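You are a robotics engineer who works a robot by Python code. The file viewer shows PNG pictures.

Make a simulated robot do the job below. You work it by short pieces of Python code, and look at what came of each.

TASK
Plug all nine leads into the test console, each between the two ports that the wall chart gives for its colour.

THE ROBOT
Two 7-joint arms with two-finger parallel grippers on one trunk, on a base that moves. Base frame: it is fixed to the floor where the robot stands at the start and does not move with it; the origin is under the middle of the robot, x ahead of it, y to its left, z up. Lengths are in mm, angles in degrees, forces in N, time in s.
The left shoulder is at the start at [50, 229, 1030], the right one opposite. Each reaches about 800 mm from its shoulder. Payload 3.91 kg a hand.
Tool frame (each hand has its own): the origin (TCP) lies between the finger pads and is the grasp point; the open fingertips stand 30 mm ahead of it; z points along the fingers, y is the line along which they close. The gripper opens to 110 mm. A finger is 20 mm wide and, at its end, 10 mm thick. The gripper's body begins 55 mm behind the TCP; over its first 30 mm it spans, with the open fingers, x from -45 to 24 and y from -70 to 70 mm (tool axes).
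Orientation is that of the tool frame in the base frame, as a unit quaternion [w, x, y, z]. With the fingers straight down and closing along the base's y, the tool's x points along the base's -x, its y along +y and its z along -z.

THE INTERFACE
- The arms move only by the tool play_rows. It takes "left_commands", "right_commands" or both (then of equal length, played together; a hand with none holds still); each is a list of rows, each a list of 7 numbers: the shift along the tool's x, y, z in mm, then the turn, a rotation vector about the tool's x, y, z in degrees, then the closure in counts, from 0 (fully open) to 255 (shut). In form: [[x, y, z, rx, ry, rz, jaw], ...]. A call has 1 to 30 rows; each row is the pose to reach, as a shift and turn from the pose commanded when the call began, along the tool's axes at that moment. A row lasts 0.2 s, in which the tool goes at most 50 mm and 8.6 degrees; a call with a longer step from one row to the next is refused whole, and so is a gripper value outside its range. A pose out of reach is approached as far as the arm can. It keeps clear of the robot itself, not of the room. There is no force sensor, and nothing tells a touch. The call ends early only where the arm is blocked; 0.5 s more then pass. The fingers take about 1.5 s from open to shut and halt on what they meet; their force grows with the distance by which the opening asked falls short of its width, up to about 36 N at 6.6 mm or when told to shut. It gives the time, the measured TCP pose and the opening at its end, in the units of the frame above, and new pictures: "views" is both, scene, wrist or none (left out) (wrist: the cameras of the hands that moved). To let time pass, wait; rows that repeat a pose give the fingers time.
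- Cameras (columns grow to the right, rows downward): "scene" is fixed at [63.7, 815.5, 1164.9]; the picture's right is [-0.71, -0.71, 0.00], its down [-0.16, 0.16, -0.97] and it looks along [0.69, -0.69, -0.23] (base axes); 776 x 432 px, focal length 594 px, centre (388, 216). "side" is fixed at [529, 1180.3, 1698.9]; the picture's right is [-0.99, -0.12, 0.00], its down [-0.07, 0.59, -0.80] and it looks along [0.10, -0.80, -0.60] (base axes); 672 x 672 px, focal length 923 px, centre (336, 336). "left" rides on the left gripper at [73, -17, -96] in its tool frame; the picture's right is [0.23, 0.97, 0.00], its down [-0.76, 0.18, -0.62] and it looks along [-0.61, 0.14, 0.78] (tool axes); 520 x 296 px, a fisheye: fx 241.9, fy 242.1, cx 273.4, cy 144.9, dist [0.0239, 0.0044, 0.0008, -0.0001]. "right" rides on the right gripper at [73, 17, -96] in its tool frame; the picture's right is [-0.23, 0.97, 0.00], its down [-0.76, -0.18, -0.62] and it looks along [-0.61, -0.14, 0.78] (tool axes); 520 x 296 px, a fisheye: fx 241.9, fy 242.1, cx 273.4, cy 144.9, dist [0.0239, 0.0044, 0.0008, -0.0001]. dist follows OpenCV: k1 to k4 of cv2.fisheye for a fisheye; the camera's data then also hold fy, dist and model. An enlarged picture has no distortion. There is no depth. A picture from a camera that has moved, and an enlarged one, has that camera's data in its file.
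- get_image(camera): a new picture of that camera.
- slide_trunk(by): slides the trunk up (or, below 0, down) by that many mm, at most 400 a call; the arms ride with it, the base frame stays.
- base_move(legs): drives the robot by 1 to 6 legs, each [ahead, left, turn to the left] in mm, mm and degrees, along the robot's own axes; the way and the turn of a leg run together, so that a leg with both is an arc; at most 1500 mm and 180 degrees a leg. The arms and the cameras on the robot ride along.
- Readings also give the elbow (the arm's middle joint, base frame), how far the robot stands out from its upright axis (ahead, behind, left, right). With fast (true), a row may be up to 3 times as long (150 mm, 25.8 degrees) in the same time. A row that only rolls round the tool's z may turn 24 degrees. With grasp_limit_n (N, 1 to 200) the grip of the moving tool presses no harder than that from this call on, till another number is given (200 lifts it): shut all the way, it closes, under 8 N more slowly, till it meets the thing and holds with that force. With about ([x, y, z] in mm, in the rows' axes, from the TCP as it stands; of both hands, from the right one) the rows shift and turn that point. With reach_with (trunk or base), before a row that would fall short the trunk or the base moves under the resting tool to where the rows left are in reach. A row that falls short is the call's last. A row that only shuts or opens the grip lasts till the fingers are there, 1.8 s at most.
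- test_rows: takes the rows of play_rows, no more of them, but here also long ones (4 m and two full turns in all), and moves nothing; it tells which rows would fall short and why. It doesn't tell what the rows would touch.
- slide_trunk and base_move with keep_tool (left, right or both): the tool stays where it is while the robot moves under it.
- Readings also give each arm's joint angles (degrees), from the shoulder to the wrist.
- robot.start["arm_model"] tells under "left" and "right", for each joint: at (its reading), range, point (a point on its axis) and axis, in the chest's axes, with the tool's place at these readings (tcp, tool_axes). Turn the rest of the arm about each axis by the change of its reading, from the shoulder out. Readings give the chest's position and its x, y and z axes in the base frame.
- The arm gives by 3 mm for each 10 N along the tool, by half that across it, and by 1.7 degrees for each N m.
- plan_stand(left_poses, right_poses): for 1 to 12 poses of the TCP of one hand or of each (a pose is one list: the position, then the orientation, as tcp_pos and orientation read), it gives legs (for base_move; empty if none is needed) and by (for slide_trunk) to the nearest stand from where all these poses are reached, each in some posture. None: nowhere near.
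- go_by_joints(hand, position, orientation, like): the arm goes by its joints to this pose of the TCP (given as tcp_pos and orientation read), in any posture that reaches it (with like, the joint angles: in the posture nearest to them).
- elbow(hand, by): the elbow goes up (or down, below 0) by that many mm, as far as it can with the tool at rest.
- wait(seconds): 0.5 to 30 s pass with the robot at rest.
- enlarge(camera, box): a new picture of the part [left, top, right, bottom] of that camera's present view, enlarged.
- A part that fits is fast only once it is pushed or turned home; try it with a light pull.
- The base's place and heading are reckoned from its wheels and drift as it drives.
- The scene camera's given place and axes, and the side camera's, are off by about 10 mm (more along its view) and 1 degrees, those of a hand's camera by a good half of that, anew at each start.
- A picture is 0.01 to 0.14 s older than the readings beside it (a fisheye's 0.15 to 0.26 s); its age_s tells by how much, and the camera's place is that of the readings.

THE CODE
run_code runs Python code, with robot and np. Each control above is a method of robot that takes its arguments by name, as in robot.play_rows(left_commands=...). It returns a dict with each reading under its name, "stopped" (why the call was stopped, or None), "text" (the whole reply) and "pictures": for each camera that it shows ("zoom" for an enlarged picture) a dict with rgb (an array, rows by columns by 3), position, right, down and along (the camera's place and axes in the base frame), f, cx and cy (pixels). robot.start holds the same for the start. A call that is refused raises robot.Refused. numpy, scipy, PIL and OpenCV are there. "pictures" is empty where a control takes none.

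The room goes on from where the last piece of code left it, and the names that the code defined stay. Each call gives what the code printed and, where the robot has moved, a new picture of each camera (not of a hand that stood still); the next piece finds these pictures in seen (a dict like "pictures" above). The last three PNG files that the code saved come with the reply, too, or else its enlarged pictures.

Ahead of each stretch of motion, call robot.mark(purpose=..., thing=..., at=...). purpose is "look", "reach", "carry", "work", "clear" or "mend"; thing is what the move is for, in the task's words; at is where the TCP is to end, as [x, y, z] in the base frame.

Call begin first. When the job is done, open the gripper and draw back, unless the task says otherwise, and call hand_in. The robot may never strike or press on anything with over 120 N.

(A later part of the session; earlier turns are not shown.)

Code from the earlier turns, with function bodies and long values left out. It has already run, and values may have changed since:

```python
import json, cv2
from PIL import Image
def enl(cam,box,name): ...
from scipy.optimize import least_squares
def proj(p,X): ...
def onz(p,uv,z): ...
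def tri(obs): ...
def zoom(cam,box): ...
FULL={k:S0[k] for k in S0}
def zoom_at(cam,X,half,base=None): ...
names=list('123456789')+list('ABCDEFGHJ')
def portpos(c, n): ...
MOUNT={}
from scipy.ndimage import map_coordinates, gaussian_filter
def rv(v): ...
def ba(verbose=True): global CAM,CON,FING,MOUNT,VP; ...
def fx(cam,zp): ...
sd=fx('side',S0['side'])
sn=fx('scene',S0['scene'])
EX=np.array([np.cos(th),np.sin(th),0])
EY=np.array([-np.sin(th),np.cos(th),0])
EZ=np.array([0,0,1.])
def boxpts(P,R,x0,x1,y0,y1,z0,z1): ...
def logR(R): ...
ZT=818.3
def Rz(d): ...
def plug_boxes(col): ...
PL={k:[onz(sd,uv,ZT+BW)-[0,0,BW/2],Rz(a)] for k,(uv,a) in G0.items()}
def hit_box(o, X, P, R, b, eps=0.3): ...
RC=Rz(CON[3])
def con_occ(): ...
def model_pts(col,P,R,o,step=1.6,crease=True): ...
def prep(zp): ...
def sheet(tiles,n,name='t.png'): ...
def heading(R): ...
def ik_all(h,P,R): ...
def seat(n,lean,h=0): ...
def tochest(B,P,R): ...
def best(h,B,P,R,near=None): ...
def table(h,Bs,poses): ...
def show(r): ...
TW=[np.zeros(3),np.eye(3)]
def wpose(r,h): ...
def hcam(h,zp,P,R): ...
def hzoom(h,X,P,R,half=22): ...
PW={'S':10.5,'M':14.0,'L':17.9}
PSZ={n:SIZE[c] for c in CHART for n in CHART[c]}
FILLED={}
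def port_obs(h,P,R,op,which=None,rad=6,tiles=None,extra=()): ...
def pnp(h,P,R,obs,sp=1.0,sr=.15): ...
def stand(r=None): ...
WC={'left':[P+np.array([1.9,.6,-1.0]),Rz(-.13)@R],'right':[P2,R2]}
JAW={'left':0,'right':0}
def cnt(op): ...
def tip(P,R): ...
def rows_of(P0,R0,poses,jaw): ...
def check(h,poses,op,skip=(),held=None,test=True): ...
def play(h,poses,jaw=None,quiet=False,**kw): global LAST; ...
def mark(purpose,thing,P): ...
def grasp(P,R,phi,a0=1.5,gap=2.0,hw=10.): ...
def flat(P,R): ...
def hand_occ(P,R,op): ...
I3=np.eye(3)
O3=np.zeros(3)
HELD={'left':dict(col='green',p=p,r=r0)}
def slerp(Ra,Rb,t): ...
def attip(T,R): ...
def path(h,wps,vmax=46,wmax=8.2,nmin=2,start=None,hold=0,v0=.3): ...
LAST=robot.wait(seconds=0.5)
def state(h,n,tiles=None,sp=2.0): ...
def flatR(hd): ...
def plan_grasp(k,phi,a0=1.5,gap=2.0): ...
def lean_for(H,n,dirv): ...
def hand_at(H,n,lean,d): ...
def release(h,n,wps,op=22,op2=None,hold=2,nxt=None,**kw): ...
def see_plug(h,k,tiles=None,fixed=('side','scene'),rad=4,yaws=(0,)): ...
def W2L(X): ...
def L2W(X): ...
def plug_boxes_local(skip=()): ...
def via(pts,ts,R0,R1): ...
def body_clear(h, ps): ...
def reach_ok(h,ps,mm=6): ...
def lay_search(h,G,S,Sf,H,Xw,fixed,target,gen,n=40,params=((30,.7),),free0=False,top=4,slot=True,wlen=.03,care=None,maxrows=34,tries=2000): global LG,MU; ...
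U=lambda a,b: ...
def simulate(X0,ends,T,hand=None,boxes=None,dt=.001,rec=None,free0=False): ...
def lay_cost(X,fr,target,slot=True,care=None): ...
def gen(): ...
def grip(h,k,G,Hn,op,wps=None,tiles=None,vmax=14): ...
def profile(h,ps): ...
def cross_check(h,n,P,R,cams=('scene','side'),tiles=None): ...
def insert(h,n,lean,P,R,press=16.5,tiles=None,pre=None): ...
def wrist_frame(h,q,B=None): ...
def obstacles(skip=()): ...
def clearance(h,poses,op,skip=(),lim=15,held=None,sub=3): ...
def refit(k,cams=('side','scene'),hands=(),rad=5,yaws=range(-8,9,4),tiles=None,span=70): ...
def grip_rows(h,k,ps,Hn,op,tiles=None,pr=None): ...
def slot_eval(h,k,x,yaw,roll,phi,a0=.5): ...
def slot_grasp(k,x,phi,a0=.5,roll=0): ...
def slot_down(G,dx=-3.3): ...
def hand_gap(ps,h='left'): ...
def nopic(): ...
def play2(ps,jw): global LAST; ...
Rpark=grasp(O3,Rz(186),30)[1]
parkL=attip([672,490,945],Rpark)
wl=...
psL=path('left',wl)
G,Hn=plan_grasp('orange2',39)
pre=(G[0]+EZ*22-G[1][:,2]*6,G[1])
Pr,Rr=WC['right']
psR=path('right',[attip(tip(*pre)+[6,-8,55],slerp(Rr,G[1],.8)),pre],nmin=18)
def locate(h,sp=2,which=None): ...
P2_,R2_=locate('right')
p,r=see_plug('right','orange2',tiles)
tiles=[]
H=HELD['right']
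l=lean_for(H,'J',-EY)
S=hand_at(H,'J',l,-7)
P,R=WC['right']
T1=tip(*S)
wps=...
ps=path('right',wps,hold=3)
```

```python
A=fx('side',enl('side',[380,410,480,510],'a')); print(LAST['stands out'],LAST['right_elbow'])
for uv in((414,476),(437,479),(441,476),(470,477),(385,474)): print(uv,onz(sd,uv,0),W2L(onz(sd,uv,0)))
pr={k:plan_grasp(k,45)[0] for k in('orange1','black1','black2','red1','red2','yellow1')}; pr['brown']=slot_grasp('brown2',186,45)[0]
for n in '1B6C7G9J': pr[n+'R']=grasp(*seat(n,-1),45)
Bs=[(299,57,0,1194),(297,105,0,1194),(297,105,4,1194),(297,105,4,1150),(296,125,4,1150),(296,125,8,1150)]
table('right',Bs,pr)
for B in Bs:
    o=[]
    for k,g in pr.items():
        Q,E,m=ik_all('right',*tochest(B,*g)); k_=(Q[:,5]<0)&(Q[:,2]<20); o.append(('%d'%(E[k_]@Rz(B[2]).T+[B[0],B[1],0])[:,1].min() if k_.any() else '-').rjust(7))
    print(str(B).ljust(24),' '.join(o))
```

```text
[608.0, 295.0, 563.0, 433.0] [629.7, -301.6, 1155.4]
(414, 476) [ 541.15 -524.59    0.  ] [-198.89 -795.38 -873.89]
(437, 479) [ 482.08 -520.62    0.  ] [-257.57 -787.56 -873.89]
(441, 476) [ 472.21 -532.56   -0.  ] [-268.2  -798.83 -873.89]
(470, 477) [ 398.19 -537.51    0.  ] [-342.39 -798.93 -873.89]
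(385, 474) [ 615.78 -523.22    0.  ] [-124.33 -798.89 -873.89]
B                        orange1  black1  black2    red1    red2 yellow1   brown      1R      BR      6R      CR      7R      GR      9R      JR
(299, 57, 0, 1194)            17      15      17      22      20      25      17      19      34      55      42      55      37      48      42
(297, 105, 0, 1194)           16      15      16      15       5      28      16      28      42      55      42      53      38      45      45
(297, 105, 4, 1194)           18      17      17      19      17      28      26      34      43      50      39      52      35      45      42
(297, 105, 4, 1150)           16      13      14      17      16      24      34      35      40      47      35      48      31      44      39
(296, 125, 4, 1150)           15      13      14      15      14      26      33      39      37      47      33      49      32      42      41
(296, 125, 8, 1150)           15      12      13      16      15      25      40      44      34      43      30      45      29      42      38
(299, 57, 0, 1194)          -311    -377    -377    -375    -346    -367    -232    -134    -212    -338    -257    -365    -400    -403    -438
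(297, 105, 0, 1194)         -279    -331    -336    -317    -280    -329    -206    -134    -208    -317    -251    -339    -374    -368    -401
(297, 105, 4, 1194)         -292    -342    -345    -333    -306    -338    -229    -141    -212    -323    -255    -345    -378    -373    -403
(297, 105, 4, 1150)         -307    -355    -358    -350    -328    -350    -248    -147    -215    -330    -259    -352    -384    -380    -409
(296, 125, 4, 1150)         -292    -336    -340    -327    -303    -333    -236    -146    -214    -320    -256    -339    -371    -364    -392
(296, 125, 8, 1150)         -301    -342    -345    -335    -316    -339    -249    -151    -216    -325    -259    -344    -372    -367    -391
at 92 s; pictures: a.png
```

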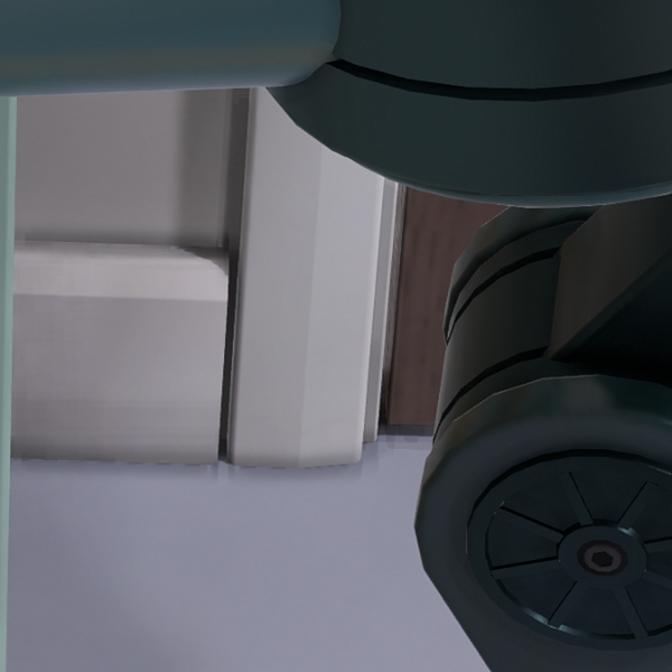

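```python
def elbow_min(h,ps):
    B=stand(); m=0
    for g in ps:
        Q,E,_=ik_all(h,*tochest(B,*g)); k_=(Q[:,5]<0)&(Q[:,2]<20)
        if k_.any(): m=min(m,(E[k_]@Rz(B[2]).T+[B[0],B[1],0])[:,1].min())
    return m
wps=[attip(tip(P,R)+EZ*24-EX*14-EY*2,R),attip(L2W([-52,-474,22]),slerp(R,S[1],.15)),attip(L2W([-58,-492,62]),slerp(R,S[1],.3))]
ps=path('right',wps); print(elbow_min('right',ps)); check('right',ps,14,held=(H['p'],H['r']),test=False)
mark('carry','orange lead',S[0]); play('right',ps)
r=robot.base_move(legs=[[-4,48,4]]); LAST=r; show(r); print(r['chest axes'])
def stand(r=None):
    r=r or LAST; c=TW[1]@np.array(r['chest position'])+TW[0]; return (c[0],c[1],heading(TW[1]@np.array(r['chest axes']).T),c[2])
for h in WC: WC[h]=list(wpose(r,h))
print(stand(),W2L(tip(*WC['right']))); nopic()
```

```text
-437.23548648980864
9 rows; ik: min margin 24, max step 10, end [ 102   60 -116  106  112  -83   13], none at []
  clear: {('finger', 'table'): (12.3, 0), ('finger', 'console'): (8.9, 0), ('finger', 'orange1'): (3.5, 1), ('finger', 'orange1n'): (10.2, 0), ('rail', 'console'): (14.3, 0), ('plug', 'table'): (10.8, 0), ('plug', 'orange1'): (13.3, 1)}
t 94.4 read-cmd [1.25 0.15 0.97] [-0.06 -0.21 -0.23] open 12.7 q [ 103   60 -116  106  112  -83   12] elb [ 518 -428 1221] chest z 1195.0
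{'stopped': None, 'time_s': 95.8, 'left_tcp_pos': [652.1, 564.3, 970.7], 'left_orientation': [-0.261, -0.084, 0.962, -0.021], 'left_opening': 21.9, 'left_joint angles': [95.6, 64.8, -108.8, 81.3, 105.4, -105.2, 21.6], 'left_elbow': [455.3, 619.2, 1200.3], 'right_tcp_pos': [685.7, -142.9, 963.8], 'right_orientation': [-0.157, -0.269, 0.945, 0.106], 'right_opening': 12.7, 'right_joint angles': [102.9, 59.9, -116.5, 106.0, 112.4, -83.0, 12.6], 'right_elbow': [547.4, -365.1, 1224.3], 'trunk travel left (down, up)': [-415.0, 88.0], 'robot x, y, heading': [290.3, 105.5, 3.9], 'stands out': [539.0, 295.0, 563.0, 558.0], 'chest position': [292.9, 103.1, 1194.5]}
[[0.9975, 0.0713, 0.0001], [-0.0713, 0.9975, -0.0005], [-0.0001, 0.0005, 1.0]]
(np.float64(293.6341893789926), np.float64(103.6682266645271), 3.9584741601695077, np.float64(1194.5)) [ -40.3  -420.33   62.07]
at 96 s; pictures: scene, right, left, side, n.png
```

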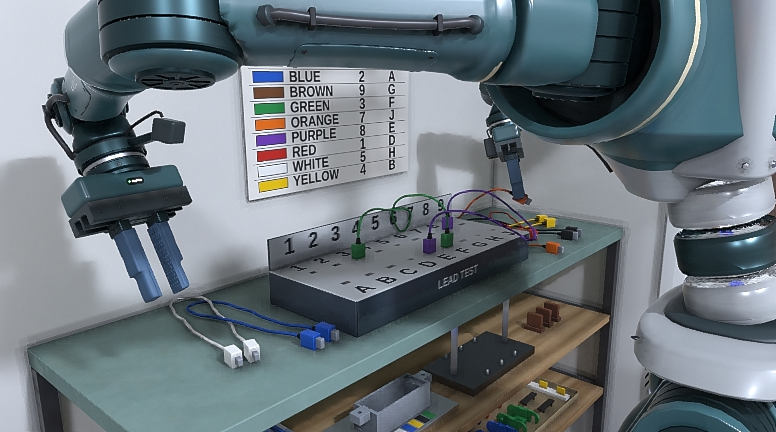

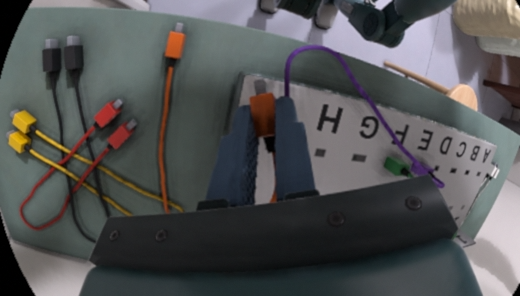

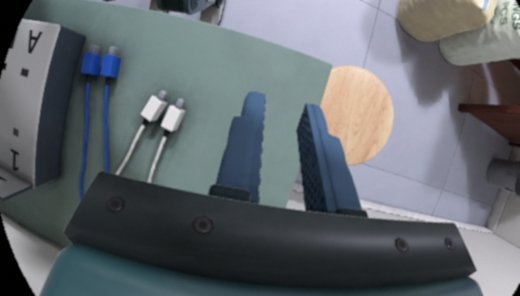

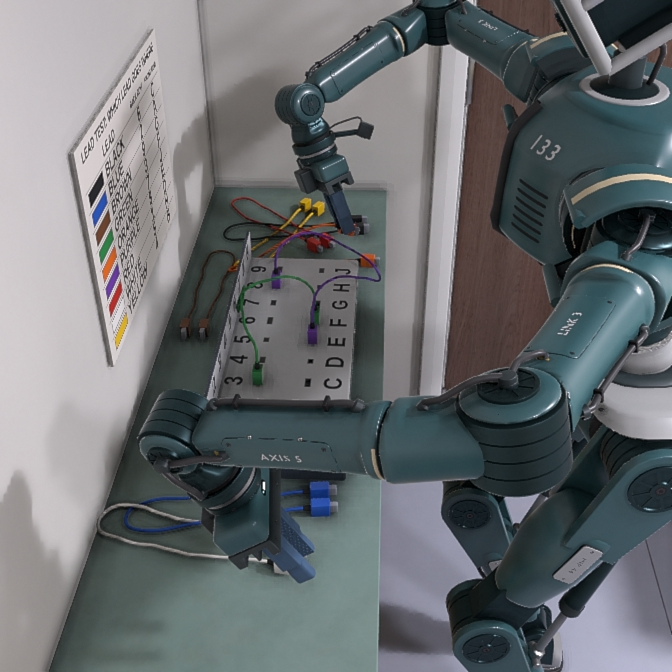

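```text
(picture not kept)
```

```python
P2_,R2_=locate('right',sp=3)
P,R=WC['right']
wps=[attip(L2W([-16,-425,62]),slerp(R,S[1],.6)),attip(T1+EZ*18-EY*10,slerp(R,S[1],.99)),S]
ps=path('right',wps,hold=3); print(elbow_min('right',ps)); check('right',ps,14,held=(H['p'],H['r']),test=False)
assert elbow_min('right',ps)>-428
play('right',ps)
def hover_check(h,n,cams=('scene','side')):
    tiles=[]; P2,R2,e=state(h,n,tiles); tiles=[cv2.resize(tiles[0],(400,400))]; t2=[]
    try: pq,rq=cross_check(h,n,P2,R2,cams=cams,tiles=t2)
    except Exception as ex: print(ex); pq=HELD[h]['p']
    sheet(tiles+t2[1:],1+len(cams)); return P2,R2,pq
P2_,R2_,pq=hover_check('right','J')
```

```text
ports ABCG hand-cmd [-0.56 -1.54 -0.22  0.23  0.02  0.01] sd [0.45 0.34 0.71] rms 0.02
-415.3047679899139
17 rows; ik: min margin 21, max step 12, end [  82   73 -109   99  142  -53  -95], none at []
  clear: {('plug', 'console'): (7.0, 13)}
t 99.2 read-cmd [-0.44  0.9   1.13] [ 0.03 -0.27 -0.23] open 12.7 q [  80   73 -106   99  141  -53  -94] elb [ 483 -403 1171] chest z 1196.2
ports 9 rms 0.00 sd [1.05 1.76 0.78] hand-cmd [ 0.62 -0.32 -0.39] [-0.04  0.02 -0.05] | nose [ 0.61 -0.38  6.59] [-0.02 -0.04 -0.05] | slip [-0.06 -0.01 -0.12] [0.06 0.36 0.04]
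cross-check: nose [-0.29 -2.6   6.81] shift [-0.98 -1.81  0.21] tilt [-0.46 -1.06  0.22] rms 0.15 n 175
at 99 s; pictures: scene, right, side, t.png
```

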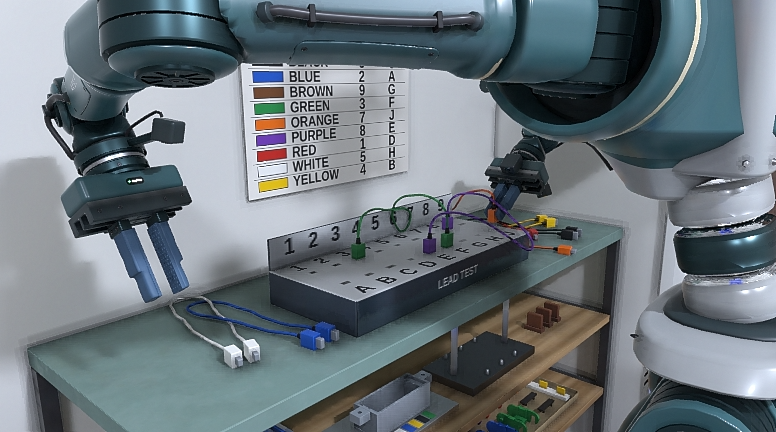

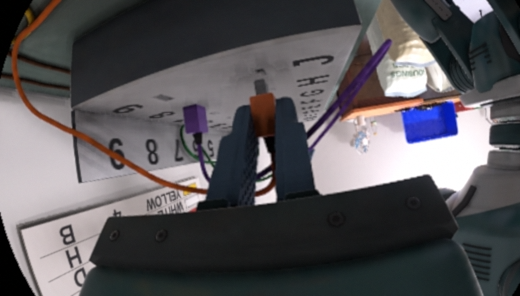

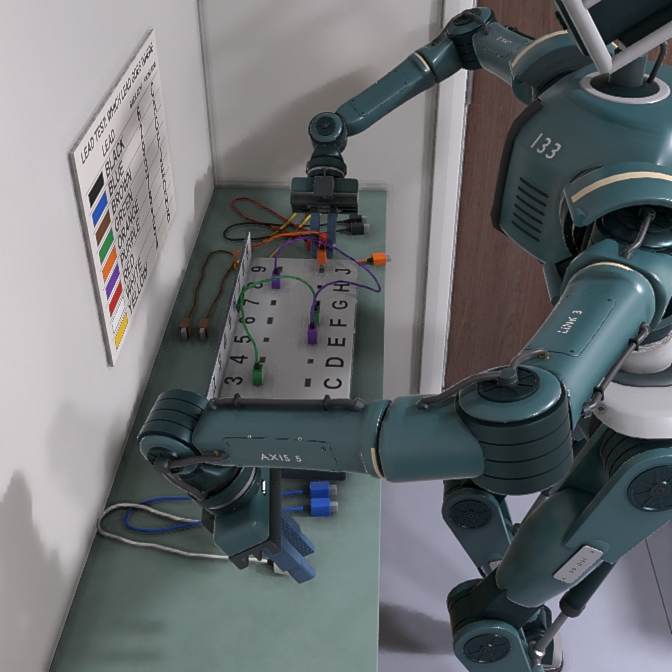

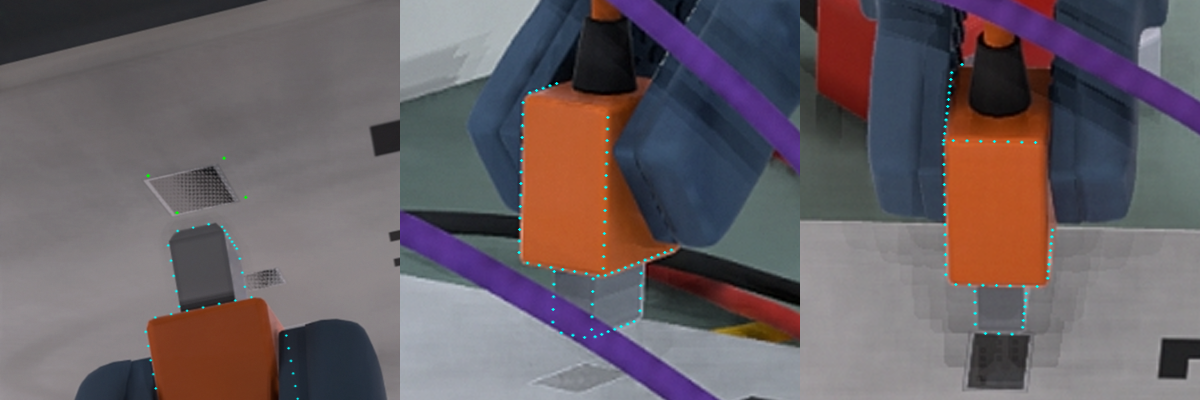

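```python
def find_edges(zp,X,T,rg,sc=None,gray=False,hue=None):
    """search along image normals; returns found points, normals, weights, px per mm"""
    g=prep(zp); uv=proj(zp,X); t=proj(zp,X+T*.1)-uv; t/=np.linalg.norm(t,axis=1)[:,None]; n=np.stack([-t[:,1],t[:,0]],1)
    sc=zp['f']/((X.mean(0)-zp['position'])@zp['along']); ss=np.arange(-rg*sc-1.5,rg*sc+1.51,.5); pr=0
    for k in(-.35,0,.35):
        q=uv[:,None]+t[:,None]*k*sc+ss[None,:,None]*n[:,None]-.5
        pr=pr+np.stack([map_coordinates(g[...,c],[q[...,1],q[...,0]],order=1,mode='nearest') for c in range(3)],-1)/3
    d=gaussian_filter(np.linalg.norm(np.gradient(pr,axis=1),axis=2),(0,1.5)); i=(d*np.exp(-.5*(ss/(rg*sc+2))**2)).argmax(1); H_,W_=g.shape[:2]
    ok=(i>0)&(i<len(ss)-1)&(uv>4).all(1)&(uv[:,0]<W_-4)&(uv[:,1]<H_-4); w=np.clip(d[np.arange(len(i)),i]*max(1,sc/8)/.12,0,1)*ok
    if gray: w*=(np.ptp(pr,axis=2)/pr.mean(2)).max(1)<.16
    return uv+ss[i][:,None]*n,n,w,sc
def port_pts(n):
    X=portpos(CON,n); a,b=4.5,PW[PSZ[n]]/2+.65; P=[];T=[]
    for s in(-1,1):
        for t in np.linspace(-.8,.8,7): P+=[X+EX*a*s+EY*b*t,X+EY*b*s+EX*a*t]; T+=[EY,EX]
    return np.array(P),np.array(T)
def visible(o,X,occ,m=-.5):
    v=np.ones(len(X),bool)
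    for ob in occ: v&=~hit_box(o,X,*ob,m)
    return v
def seated_occ(skip=()): return [(*seat(n,1),b) for n in FILLED if n not in skip for b in((-12,12,-7,7,-10,10),(-22,-12,-4,4,-4,4))]
def joint_fit(h,P0,R0,cams=('scene','side'),sp=2.,sr=.25,target=None,show=True,rngs=(2,1.2,.7,.45,.35),held=True):
    H=HELD.get(h) if held else None; op=H['w'] if H else LAST[h+'_opening']; m=MOUNT[h]; o=P0+R0@m[0]; ax=R0@m[1][:,2]
    pose_=lambda x:(P0+x[:3],rv(x[3:6])@R0); inh=lambda x:(H['p']+H['r']@x[6:9],H['r']@rv(x[9:12]))
    occT=hand_occ(O3,I3,op)+([(H['p'],H['r'],b) for b in plug_boxes(H['col'])] if H else [])
    toW=lambda L,P,R:[(P+R@a,R@b,c) for a,b,c in L]
    blobs=port_obs(h,P0,R0,op,extra=toW(occT[-2:],P0,R0) if H else ()); x=np.zeros(12); items=[]
    for n in names:
        X=portpos(CON,n)+EZ*(12 if n in FILLED else 0); d=np.linalg.norm(X-o)
        if d>330 or (X-o)@ax/d<.5 or n in dict(blobs) or (n not in FILLED and (o[2]-X[2])/d<.15): continue
        zp=hzoom(h,X,P0,R0,max(22,242*(24 if n in FILLED else 17)/d))
        if zp is not None: items.append(('seat' if n in FILLED else 'port',n,zp))
    if H:
        Pp=P0+R0@H['p']; items.append(('inhand',None,hzoom(h,H['p']+H['r'][:,0]*5,O3,I3,40)))
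        items+=[('fixed',c,fx(c,zoom_at(c,Pp,50 if c=='scene' else 56,fx(c,FULL[c])))) for c in cams]
    sig=np.r_[[sp]*3,[sr]*3,np.array(H['prior'])*[.5,1,1,1,1,1] if H else [1]*6]
    def cam_of(it,x):
        return hcam(h,it[2],*pose_(x)) if it[0] in('seat','port') else it[2]
    def world_of(it,M,x):
        if it[0] in('seat','port'): return M
        p,r=inh(x); Y=p+M@r.T
        if it[0]=='inhand': return Y
        P,R=pose_(x); return P+Y@R.T
    def blob_res(x):
        if not blobs: return np.zeros(0)
        P,R=pose_(x); c=(np.array([portpos(CON,n) for n,_ in blobs])-(P+R@m[0]))@(R@m[1]); return np.cross(c,np.array([d for _,d in blobs])).ravel()/.06
    if len(blobs)>=3: x[:6]=pnp(h,P0,R0,blobs,sp,sr)[2]['x']
    for rg in rngs:
        P,R=pose_(x); D=[]
        for it in items:
            zp=cam_of(it,x); o=zp['position']; prep(it[2]); zp['g']=it[2]['g']; w0=1
            if it[0]=='port': M,T=port_pts(it[1]); v=visible(o,M,toW(occT,P,R)+seated_occ()+con_occ()[1:]); w0=np.full(len(M),.5)
            elif it[0]=='seat':
                p,r=seat(it[1],1); A=model_pts(FILLED[it[1]],p,r,o,2.5); A=A[A[:,7]==0]; M,T,w0=p+A[:,:3]@r.T,A[:,3:6]@r.T,A[:,6]*.12; v=visible(o,M,toW(occT,P,R)+seated_occ((it[1],))+con_occ()[1:])
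            else:
                p,r=inh(x)
                if it[0]=='fixed': p,r=P+R@p,R@r
                A=model_pts(H['col'],p,r,o); M,T,w0=A[:,:3],A[:,3:6]@r.T,A[:,6]; Y=p+M@r.T
                v=visible(o,Y,occT[:-2] if it[0]=='inhand' else toW(occT[:-2]+[(m[0],m[1],(-15,15,-15,15,-29,-1))],P,R)+seated_occ()+con_occ())
                v&=(Y[:,2]>CON[2]+.3) if it[0]=='fixed' else ((P+Y@R.T)[:,2]>CON[2]+.3)
            if v.sum()<4: continue
            q,n,w,sc=find_edges(zp,world_of(it,M[v],x),T[v],min(rg,1.) if it[0]=='inhand' else rg,gray=it[0]=='port'); D.append((it,M[v],q,n,w*w0[v],sc))
        c=max(rg/.2*.4,.7)
        def f(x,parts=False):
            out=[]
            for it,M,q,n,w,sc in D:
                r=((proj(cam_of(it,x),world_of(it,M,x))-q)*n).sum(1)/sc/.2; out.append(np.sqrt(w)*np.sign(r)*c*np.sqrt(np.log1p((r/c)**2)))
            return out if parts else np.concatenate(out+[blob_res(x),x/sig])
        s=least_squares(f,x); x=s.x
    P,R=pose_(x); Cv=np.linalg.inv(s.jac.T@s.jac)
    print('blobs',''.join(n for n,_ in blobs),'%.2f'%(np.sqrt((blob_res(x)**2).mean())*.06 if blobs else 0),'edges',' '.join('%s:%d/%.2f'%(d[0][1] or 'hand',d[4].sum(),np.sqrt((r**2).sum()/max(d[4].sum(),1e-3))*.2) for d,r in zip(D,f(x,True))))
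    print('hand-cmd',P-WC[h][0],np.degrees(logR(R@WC[h][1].T)),'slip',x[6:] if H else '')
    out=dict(P=P,R=R)
    if H and target:
        def nose(x):
            P,R=pose_(x); p,r=inh(x); return W2L(P+R@(p+r[:,0]*22))-W2L(portpos(CON,target))
        J=np.array([(nose(x+e*1e-3)-nose(x))/1e-3 for e in np.eye(12)]).T; out.update(nose=nose(x),p=inh(x)[0],r=inh(x)[1]); print('NOSE',nose(x),'sd',np.sqrt(np.diag(J@Cv@J.T)))
    if show:
        tl=[]
        for it,M,q,n,w,sc in D:
            if it[0] in('inhand','fixed') or it[1]==target:
                uv=proj(cam_of(it,x),world_of(it,M,x)); c0=uv.mean(0) if it[0]!='fixed' else proj(it[2],P+R@H['p']-EZ*10)[0]; k=380/(sc*(56 if it[0]=='fixed' else 44))
                im=cv2.warpAffine(np.clip(it[2]['rgb']*(115/max(50,np.median(it[2]['rgb']))),0,255).astype(np.uint8),np.array([[k,0,190-k*(c0[0]-.5)-.5],[0,k,190-k*(c0[1]-.5)-.5]]),(380,380),flags=cv2.INTER_CUBIC)
                for u in (uv-c0)*k+189.5: cv2.circle(im,(int(u[0]*16),int(u[1]*16)),13,(0,255,255) if not H or H['col']!='blue' else(255,255,0),-1,cv2.LINE_AA,4)
                tl.append(im)
        sheet(tl,len(tl)) if tl else nopic()
    return out
F=joint_fit('right',*WC['right'],target='J',rngs=(3,2,1.2,.7,.45,.35))
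```

```text
blobs 9 0.01 edges 6:7/0.12 7:10/0.12 8:4/0.15 H:7/0.17 J:13/0.11 hand:28/0.11 scene:58/0.14 side:51/0.14
hand-cmd [-0.31 -2.34 -0.32] [ 0.1  -0.24  0.19] slip [ 0.02 -0.02 -0.05  0.06 -0.48 -0.1 ]
NOSE [-0.42 -2.39  6.69] sd [0.07 0.16 0.05]
at 99 s; pictures: t.png
```

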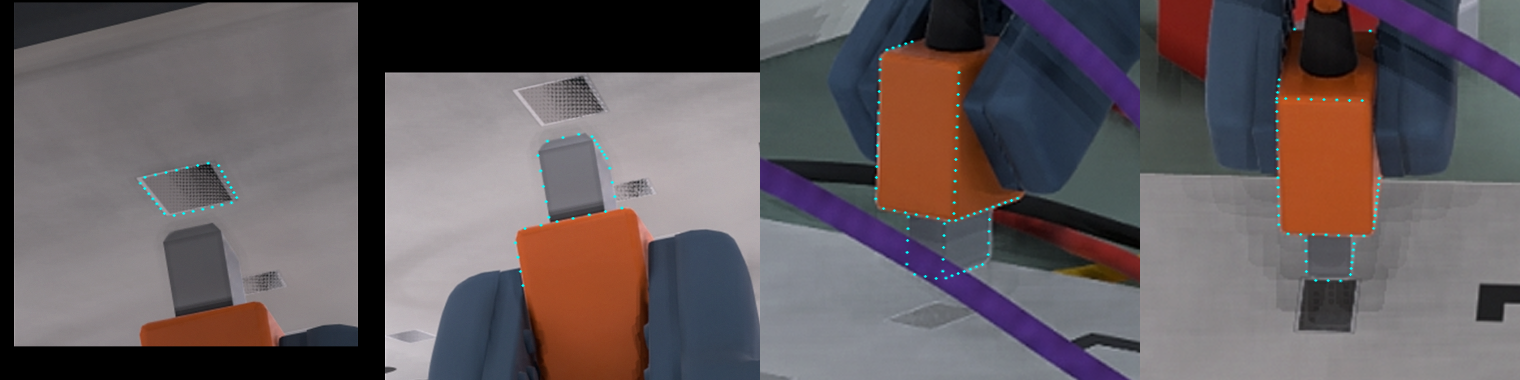

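```python
TW[0]=TW[0]+[-.2,-2.2,-.6]
def insert(h,n,lean,F,press=16.5,pre=None,cams=('scene','side')):
    H=HELD[h]; H['p'],H['r']=F['p'],F['r']; WC[h]=[F['P'],F['R']]; mark('work',H['col']+' lead',hand_at(H,n,lean,10)[0]); d0=-F['nose'][2]
    ds=([] if pre else [d for d in(d0+1.5,(d0-1)/2+.5) if d<-2])+[-1.5,1,4,7,10,13,15.5,press,press,13,9.5,8,8,8,8]
    if not play(h,(pre or [])+[hand_at(H,n,lean,d) for d in ds]): return
    P,R=WC[h]; dz=wpose(LAST,h)[0][2]-P[2]
    F=joint_fit(h,P+EZ*(-2 if dz<1 else dz),R,cams,sp=1.5,target=n,rngs=(1.5,1,.7,.45,.35))
    print('SEATED, HOLDS' if F['nose'][2]<-9.3 else 'NOT SEATED?'); return F
F=insert('right','J',l,F)
```

```text
t 102.7 read-cmd [ 0.36  0.74 -1.71] [-0.24 -0.1  -0.5 ] open 12.7 q [  77   72 -106   98  142  -52  -97] elb [ 492 -400 1164] chest z 1196.1
blobs  0.00 edges 8:4/0.13 9:14/0.10 hand:4/0.07 scene:22/0.11 side:31/0.10
hand-cmd [ 0.2   0.22 -2.2 ] [ 0.1   0.07 -0.09] slip [ 0.17  0.01 -0.13  0.1   0.09 -0.22]
NOSE [  0.13   0.45 -10.33] sd [0.1  0.27 0.1 ]
SEATED, HOLDS
at 103 s; pictures: scene, right, side, t.png
```

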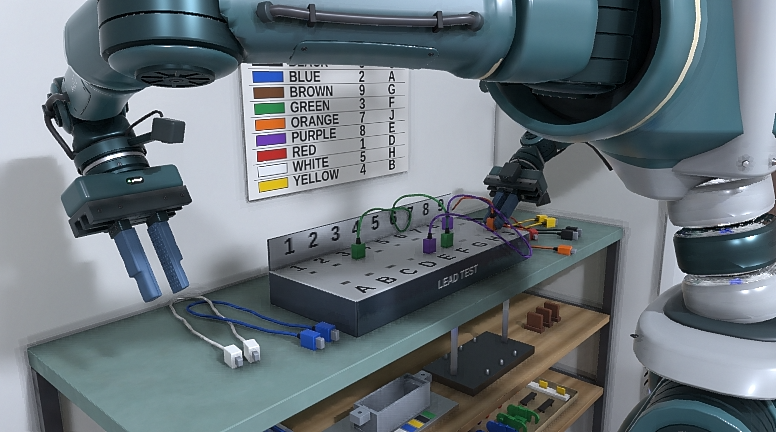

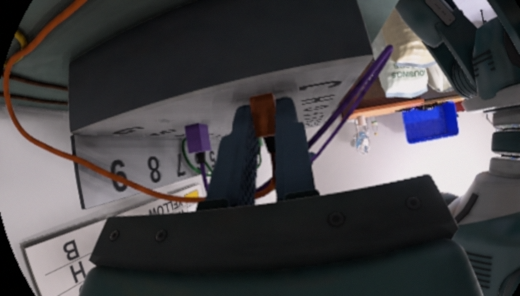

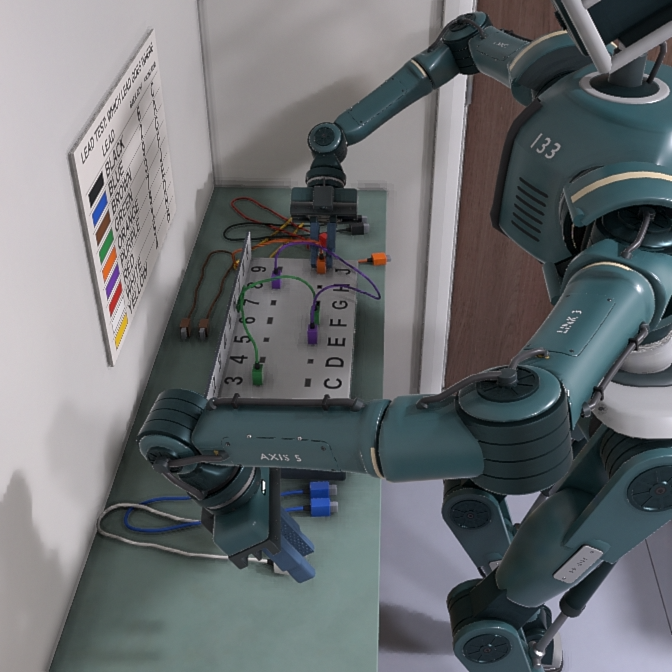

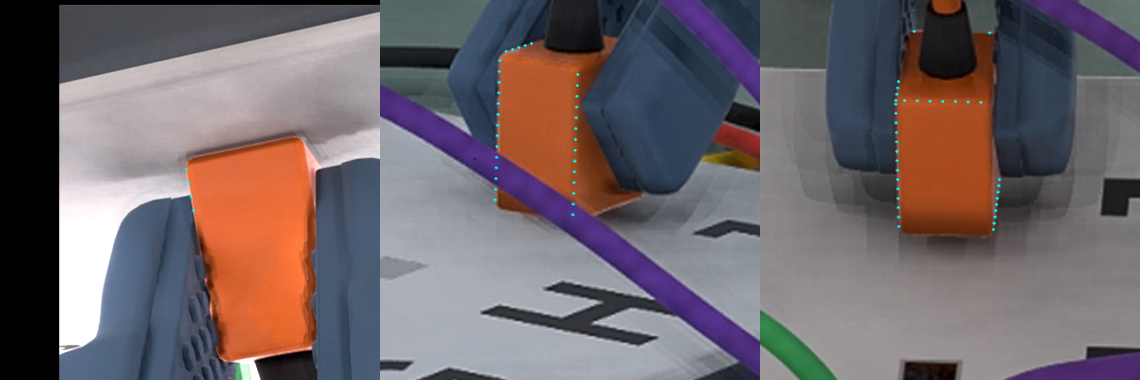

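```python
X,e=tri([(sd,(378.5,259)),(sn,(564,250))]); print(X,W2L(X),e)
PL['orange1']=[np.r_[X[:2],ZT+10],Rz(180)]; tiles=[]; refit('orange1',rad=7,yaws=range(-20,21,4),tiles=tiles,span=90); sheet(tiles,2)
for phi in(45,50,54):
    G,Hn=plan_grasp('orange1',phi); S=hand_at(Hn,'7',lean_for(Hn,'7',-EY),10); print(phi,best('right',stand(),*G),elbow_min('right',[G]),clearance('right',[G],24,('orange1',)),clearance('right',[S],14))
```

```text
[ 627.77 -233.98  826.  ] [ -93.47 -511.05  -47.88] [0.5, 0.5]
orange1 [ 626.26 -232.7   828.33] [ -94.9  -509.68  -45.56] moved [-1.51  1.27  0.03] hd -164.1 zrow [0.02 0.01 1.  ] score 0.46 rms 0.14 n 188
45 (np.float64(19.843064290014297), array([  86.76,   48.57, -127.16,   85.92,  109.02,  -93.25,   19.74]), array([ 591.7 , -329.06, 1171.16])) -348.2183569738388 {('finger', 'table'): (1.9, 0), ('rail', 'console'): (8.1, 0)} {('finger', 'console'): (3.4, 0), ('finger', 'plug8'): (1.1, 0), ('rail', 'sign'): (4.3, 0)}
50 (np.float64(16.863591958959617), array([  83.57,   45.91, -125.22,   80.85,  110.36,  -98.14,   18.21]), array([ 599.62, -317.89, 1158.57])) -336.1287482152408 {('finger', 'table'): (1.9, 0), ('rail', 'console'): (5.4, 0)} {('finger', 'console'): (4.1, 0), ('finger', 'plug8'): (4.4, 0), ('rail', 'sign'): (10.8, 0)}
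54 (np.float64(15.279789010027727), array([  83.76,   42.3 , -128.85,   76.66,  114.09,  -99.72,   15.95]), array([ 610.9 , -302.87, 1156.95])) -325.10631637121514 {('finger', 'table'): (1.9, 0), ('rail', 'console'): (3.4, 0)} {('finger', 'console'): (4.6, 0), ('finger', 'plug8'): (7.1, 0)}
at 103 s; pictures: t.png
```

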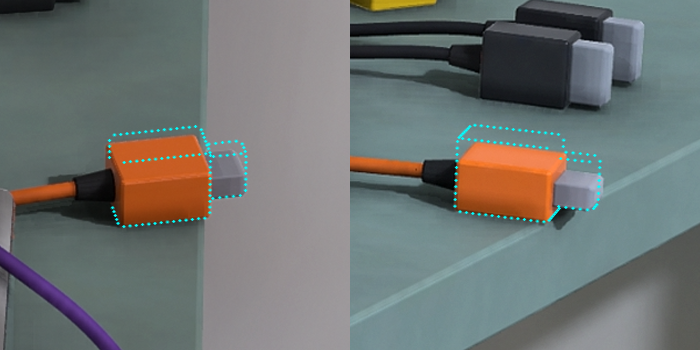

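```python
PL['orange1']=[np.r_[X[:2],ZT+7],flatR(190)]; tiles=[]; refit('orange1',rad=7,yaws=range(-20,21,4),tiles=tiles,span=70); sheet(tiles,2,'a.png')
def cmask(rgb,col):
    hsv=cv2.cvtColor(cv2.GaussianBlur(rgb,(0,0),.6),cv2.COLOR_RGB2HSV).astype(int); h,s,v=hsv[...,0]*2,hsv[...,1],hsv[...,2]
    return {'green':(h>105)&(h<150)&(s>120)&(v>35),'purple':(h>255)&(h<295)&(s>90)&(v>30),'orange':(h>12)&(h<32)&(s>165)&(v>85),'yellow':(h>40)&(h<60)&(s>150)&(v>70),
      'red':((h<8)|(h>350))&(s>150)&(v>60),'blue':(h>212)&(h<232)&(s>175)&(v>70),'brown':(h>8)&(h<32)&(s>75)&(s<165)&(v>30)&(v<125),'black':(v<42)&(s<70),'white':(v>170)&(s<25)}[col]
COL=dict(green=(0,170,0),purple=(140,40,200),orange=(255,120,0),yellow=(220,190,0),red=(230,0,0),blue=(0,80,255),brown=(120,70,40),black=(0,0,0),white=(150,150,150))
def cloud(cols,box=(-130,245,-560,60,-55,260),step=2.5):
    g=[np.arange(box[2*i],box[2*i+1],step,dtype=np.float32) for i in range(3)]; Xl=np.stack(np.meshgrid(*g,indexing='ij'),-1).reshape(-1,3); Xw=L2W(Xl); V=[]
    for c in('scene','side'):
        uv=proj(fx(c,FULL[c]),L2W(boxpts(O3,I3,*box))); H_,W_=FULL[c]['rgb'].shape[:2]; lo=np.clip(uv.min(0),0,[W_,H_]); hi=np.clip(uv.max(0),0,[W_,H_])
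        zp=fx(c,zoom(c,[*lo,*hi])); q=proj(zp,Xw).astype(int); ok=(q>=0).all(1)&(q[:,0]<zp['rgb'].shape[1])&(q[:,1]<zp['rgb'].shape[0]); q[~ok]=0; V.append((zp,q,ok))
    out={}
    for col in cols:
        k=np.ones(len(Xl),bool)
        for zp,q,ok in V: k&=ok&cmask(zp['rgb'],col)[q[:,1],q[:,0]]
        out[col]=Xl[k]
    return out,[v[0] for v in V]
def draw_cloud(C,y0=60,y1=-560,s=1.7,name='t.png'):
    W_=int((y0-y1)*s); top=np.full((int(380*s),W_,3),240,np.uint8); px=lambda p:(int((y0-p[1])*s),int((250-p[0])*s))
    for b,c in(((-105,248,-795,335),(200,220,210)),((-60,130,-431,38),(255,255,255)),((123,128,-431,38),(90,90,90))): cv2.rectangle(top,px((b[0],b[2])),px((b[1],b[3])),c,-1)
    for nm in names:
        c=W2L(portpos(CON,nm)); cv2.rectangle(top,px(c[:2]-[7,10]),px(c[:2]+[7,10]),(0,0,0),1); cv2.putText(top,nm,px(c[:2]+[-17,-11]),0,.45,(0,0,0),1)
    for col,P in C.items():
        for p in P: cv2.circle(top,px(p),2,COL[col],-1)
        used=[]
        for p in P[np.argsort(-P[:,2])]:
            if all(np.linalg.norm(p-u)>38 for u in used): used.append(p); cv2.putText(top,'%d'%p[2],px(p+[3,-3,0]),0,.42,COL[col],1,cv2.LINE_AA)
    Image.fromarray(top).save(name)
C,ZV=cloud(('green','purple','orange')); draw_cloud(C)
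```

```text
orange1 [ 626.97 -235.33  825.38] [ -94.36 -512.34  -48.51] moved [-0.8  -1.35  0.08] hd -163.4 zrow [0.   1.   0.01] score 0.83 rms 0.13 n 187
at 103 s; pictures: a.png, t.png
```

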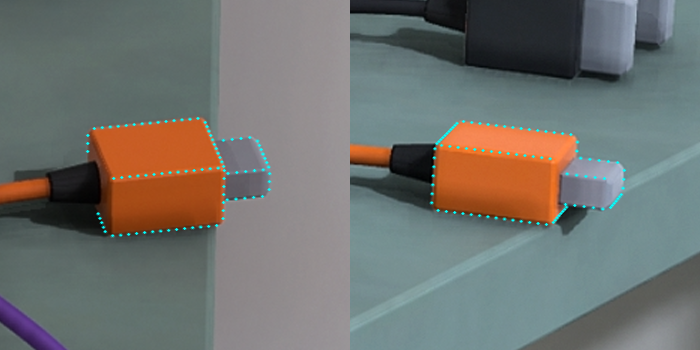

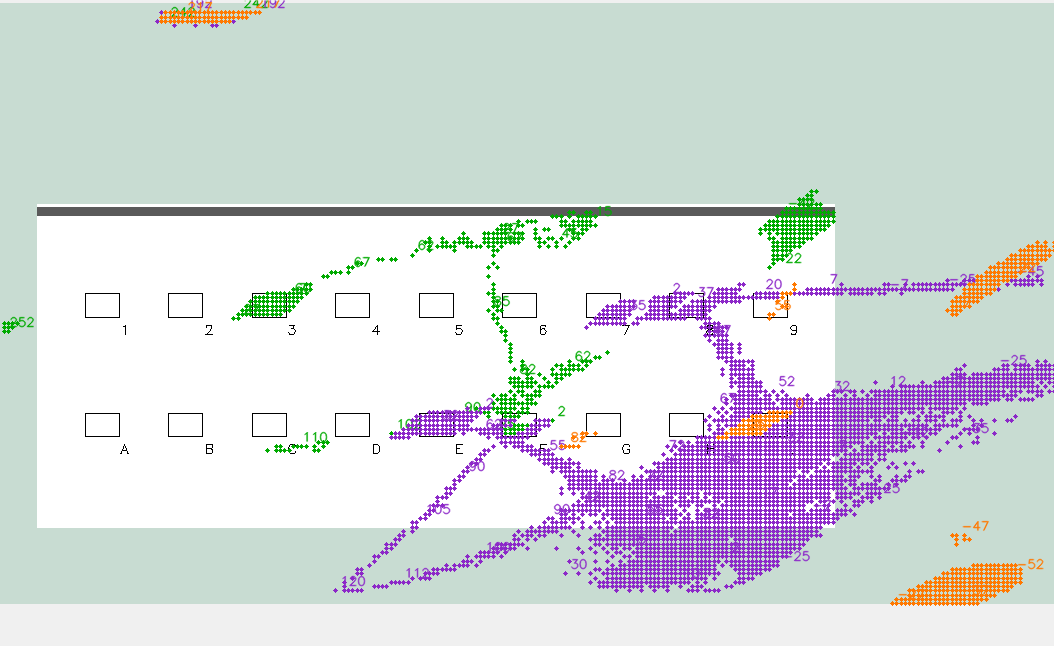

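```python
def visible(o,X,occ,m=-.5):
    v=np.ones(len(X),bool)
    for ob in occ: v&=~hit_box(o,X,*ob,m)
    return v
_c=con_occ
def con_occ(): return [(CON[:3],RC,(-60,130,-431,38,-56,-1.2)),(CON[:3],RC,(123,128,-431,38,0,50))]
G,Hn=plan_grasp('orange1',48,gap=1.5); pre=(G[0]+EZ*20-G[1][:,2]*8,G[1]); P,R=WC['right']
wps=[(P-R[:,2]*30+EZ*6,R),attip(L2W([-45,-470,62]),slerp(R,G[1],.55)),attip(tip(*pre)+[4,0,34],slerp(R,G[1],.98)),pre]
FILLED['J']='orange'; ps=path('right',wps,hold=3); check('right',ps,28,('J',),test=False); print(elbow_min('right',ps)); assert elbow_min('right',ps)>-432
release('right','J',wps,op=22,op2=29,hold=3,nxt=('reach','orange lead',G[0]))
tiles=[]; p,r=see_plug('right','orange1',tiles,rad=8,yaws=(-8,-4,0,4,8)); sheet(tiles,1)
```

```text
22 rows; ik: min margin 11, max step 12, end [  86   50 -122   86  108 -100   20], none at []
  clear: {('finger', 'orange1'): (13.4, 21)}
-418.8247481627548
t 108.0 read-cmd [-1.37  1.08  0.35] [ 0.07  0.02 -0.07] open 29.0 q [  90   48 -127   86  111  -98   19] elb [ 594 -323 1179] chest z 1192.3
orange1 seen-known [ 0.92 -3.35 -0.72] yaw 0.7 score 0.93 rms 0.07 n 75
at 108 s; pictures: scene, right, side, t.png
```

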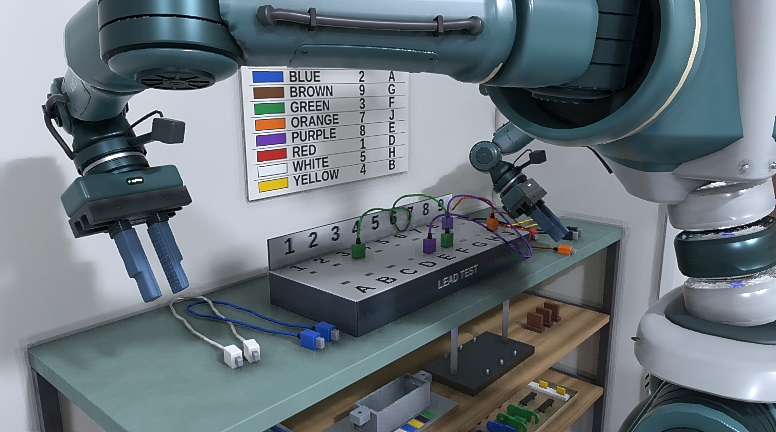

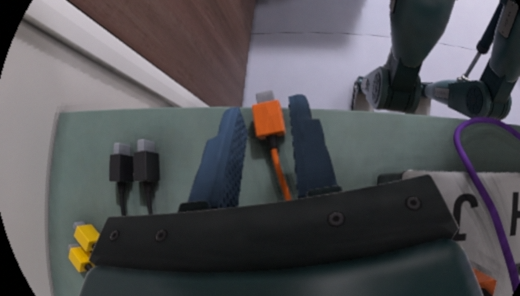

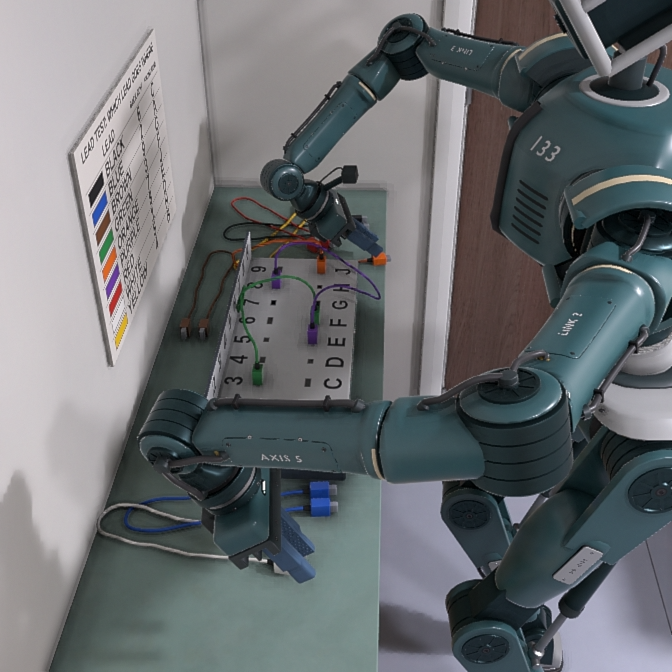

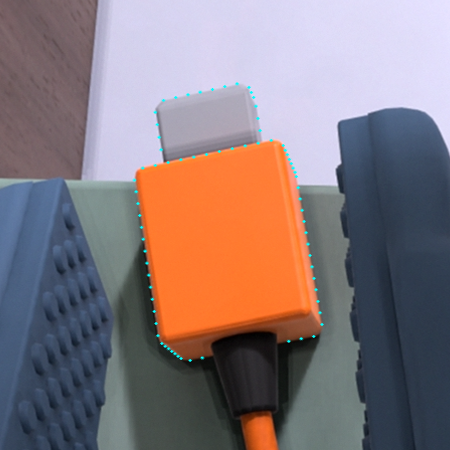

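```python
def sync(h,k,cams=('side','scene'),tiles=None,rad=6,yaws=(-6,-3,0,3,6)):
    if cams: refit(k,cams,rad=rad,yaws=yaws,tiles=tiles)
    p,r=see_plug(h,k,tiles if tiles is None else [],rad=rad,yaws=(0,) if cams else yaws)
    if cams: WC[h][0]=WC[h][0]-(p-PL[k][0])*[1,1,.5]
    else: PL[k]=[p,r]
sync('right','orange1')
G,Hn=plan_grasp('orange1',48,gap=1.5); tiles=[]; grip('right','orange1',G,Hn,29,tiles=tiles); sheet(tiles,1)
H=HELD['right']; l=lean_for(H,'7',-EX); S=hand_at(H,'7',l,-7); P,R=WC['right']; T1=tip(*S)
wps=[attip(tip(P,R)+EZ*50-EY*3,slerp(R,S[1],.03)),attip(L2W([-45,-470,140]),slerp(R,S[1],.35)),attip(L2W([50,-330,150]),slerp(R,S[1],.85)),attip(T1+EZ*45-EX*6,S[1]),S]
ps=path('right',wps,hold=3); profile('right',ps); check('right',ps,20,held=(H['p'],H['r']),test=False); print(elbow_min('right',ps),clearance('right',[hand_at(H,'7',l,10)],20))
```

```text
orange1 [ 626.98 -235.36  825.34] [ -94.35 -512.38  -48.55] moved [ 0.01 -0.04 -0.04] hd -163.4 zrow [0.   1.   0.01] score 0.82 rms 0.13 n 176
orange1 seen-known [ 0.86 -3.36 -0.76] yaw 0.7 score 0.93 rms 0.07 n 75
t 109.7 read-cmd [ 1.1  -2.04  0.42] [ 0.06  0.13 -0.02] open 18.9 q [  86   47 -127   83  110  -96   18] elb [ 596 -320 1168] chest z 1192.3
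in hand: off [ 0.43 -0.43 -0.12] [ 0.01  0.19 -0.44] sd [0.14 0.36 0.1  0.29 0.23 0.54] rms 0.08 n 41
18/215 16/215 15/216 15/218 16/205 19/193 22/180 27/168 24/158 21/153 19/152 16/149 13/129 14/119 16/123 18/125 18/125 18/125 18/125 18/125
20 rows; ik: min margin 13, max step 18, end [ 101   35 -130  125   31  -67  114], none at []
  clear: {('finger', 'table'): (14.9, 0), ('rail', 'console'): (14.2, 0), ('plug', 'table'): (12.8, 0), ('plug', 'console'): (7.0, 16)}
-384.4850469754095 {('finger', 'console'): (4.2, 0)}
at 110 s; pictures: scene, right, side, t.png
```

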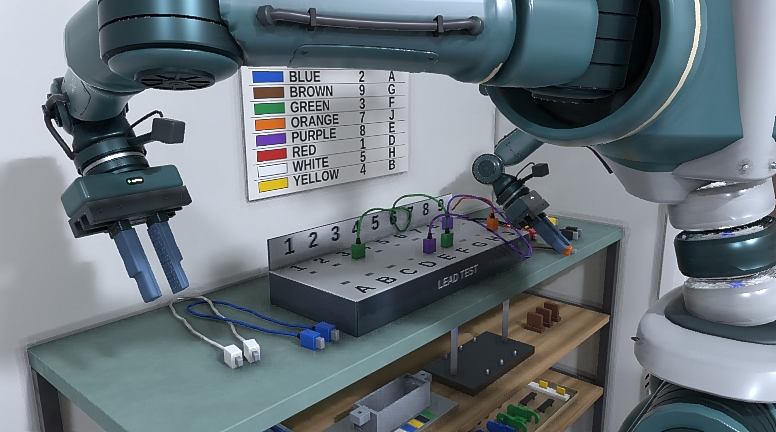

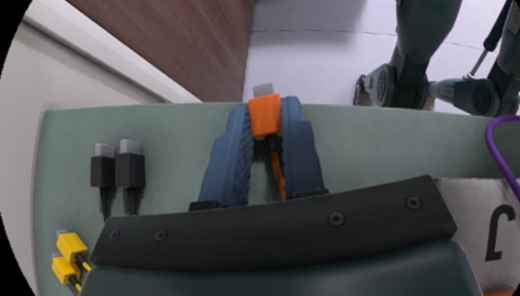

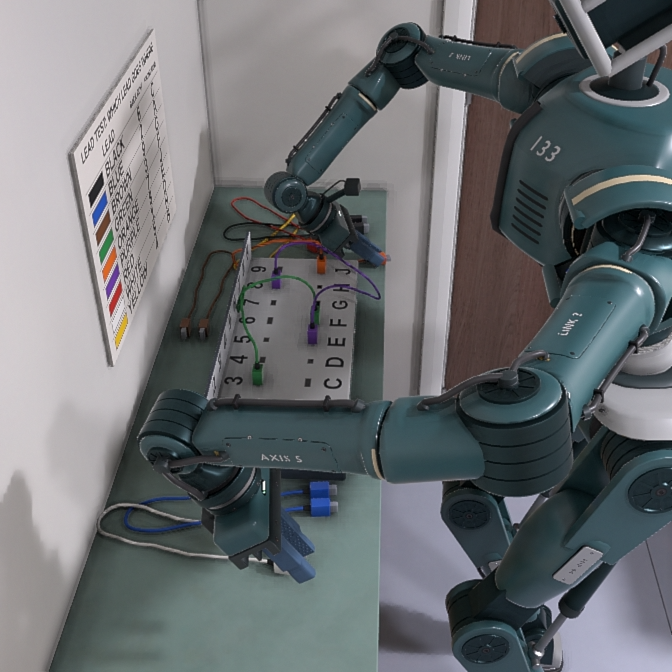

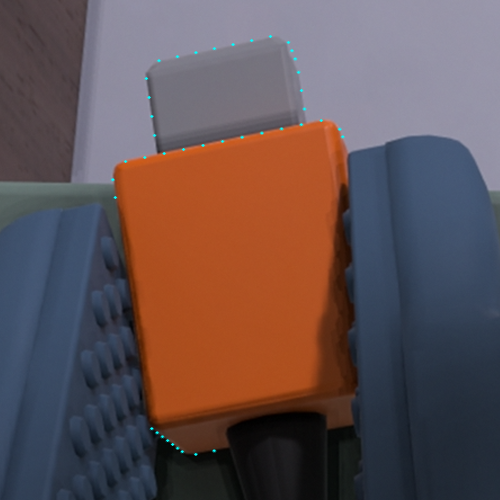

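```python
def go(h,ps,purpose,thing,jaw=None):
    q=ps if len(ps)<=30 else [ps[int(round(i))] for i in np.linspace(0,len(ps)-1,30)]
    t=robot.test_rows(**{h+'_commands':rows_of(*WC[h],q,JAW[h])})['text']
    assert t.startswith('every row'),t
    if h=='right': assert elbow_min(h,ps)>-432
    mark(purpose,thing,ps[-1][0]); return play(h,ps,jaw)
go('right',ps,'carry','orange lead')
F=joint_fit('right',*WC['right'],target='7',rngs=(3,2,1.2,.7,.45,.35))
```

```text
t 113.8 read-cmd [ 1.53 -2.22 -1.21] [-0.12  0.18 -0.31] open 18.9 q [  93   40 -121  125   30  -71  106] elb [ 623 -285 1197] chest z 1192.2
blobs 45679H 0.03 edges 3:3/0.15 8:5/0.13 E:3/0.15 F:2/0.15 G:11/0.14 J:4/0.16 hand:36/0.10 scene:44/0.12 side:41/0.11
hand-cmd [ 0.4  -0.14 -1.62] [-0.15  0.15 -0.25] slip [ 0.07 -0.1  -0.06 -0.13  0.01 -0.03]
NOSE [ 0.37 -0.43  5.25] sd [0.08 0.08 0.05]
at 114 s; pictures: scene, right, side, t.png
```

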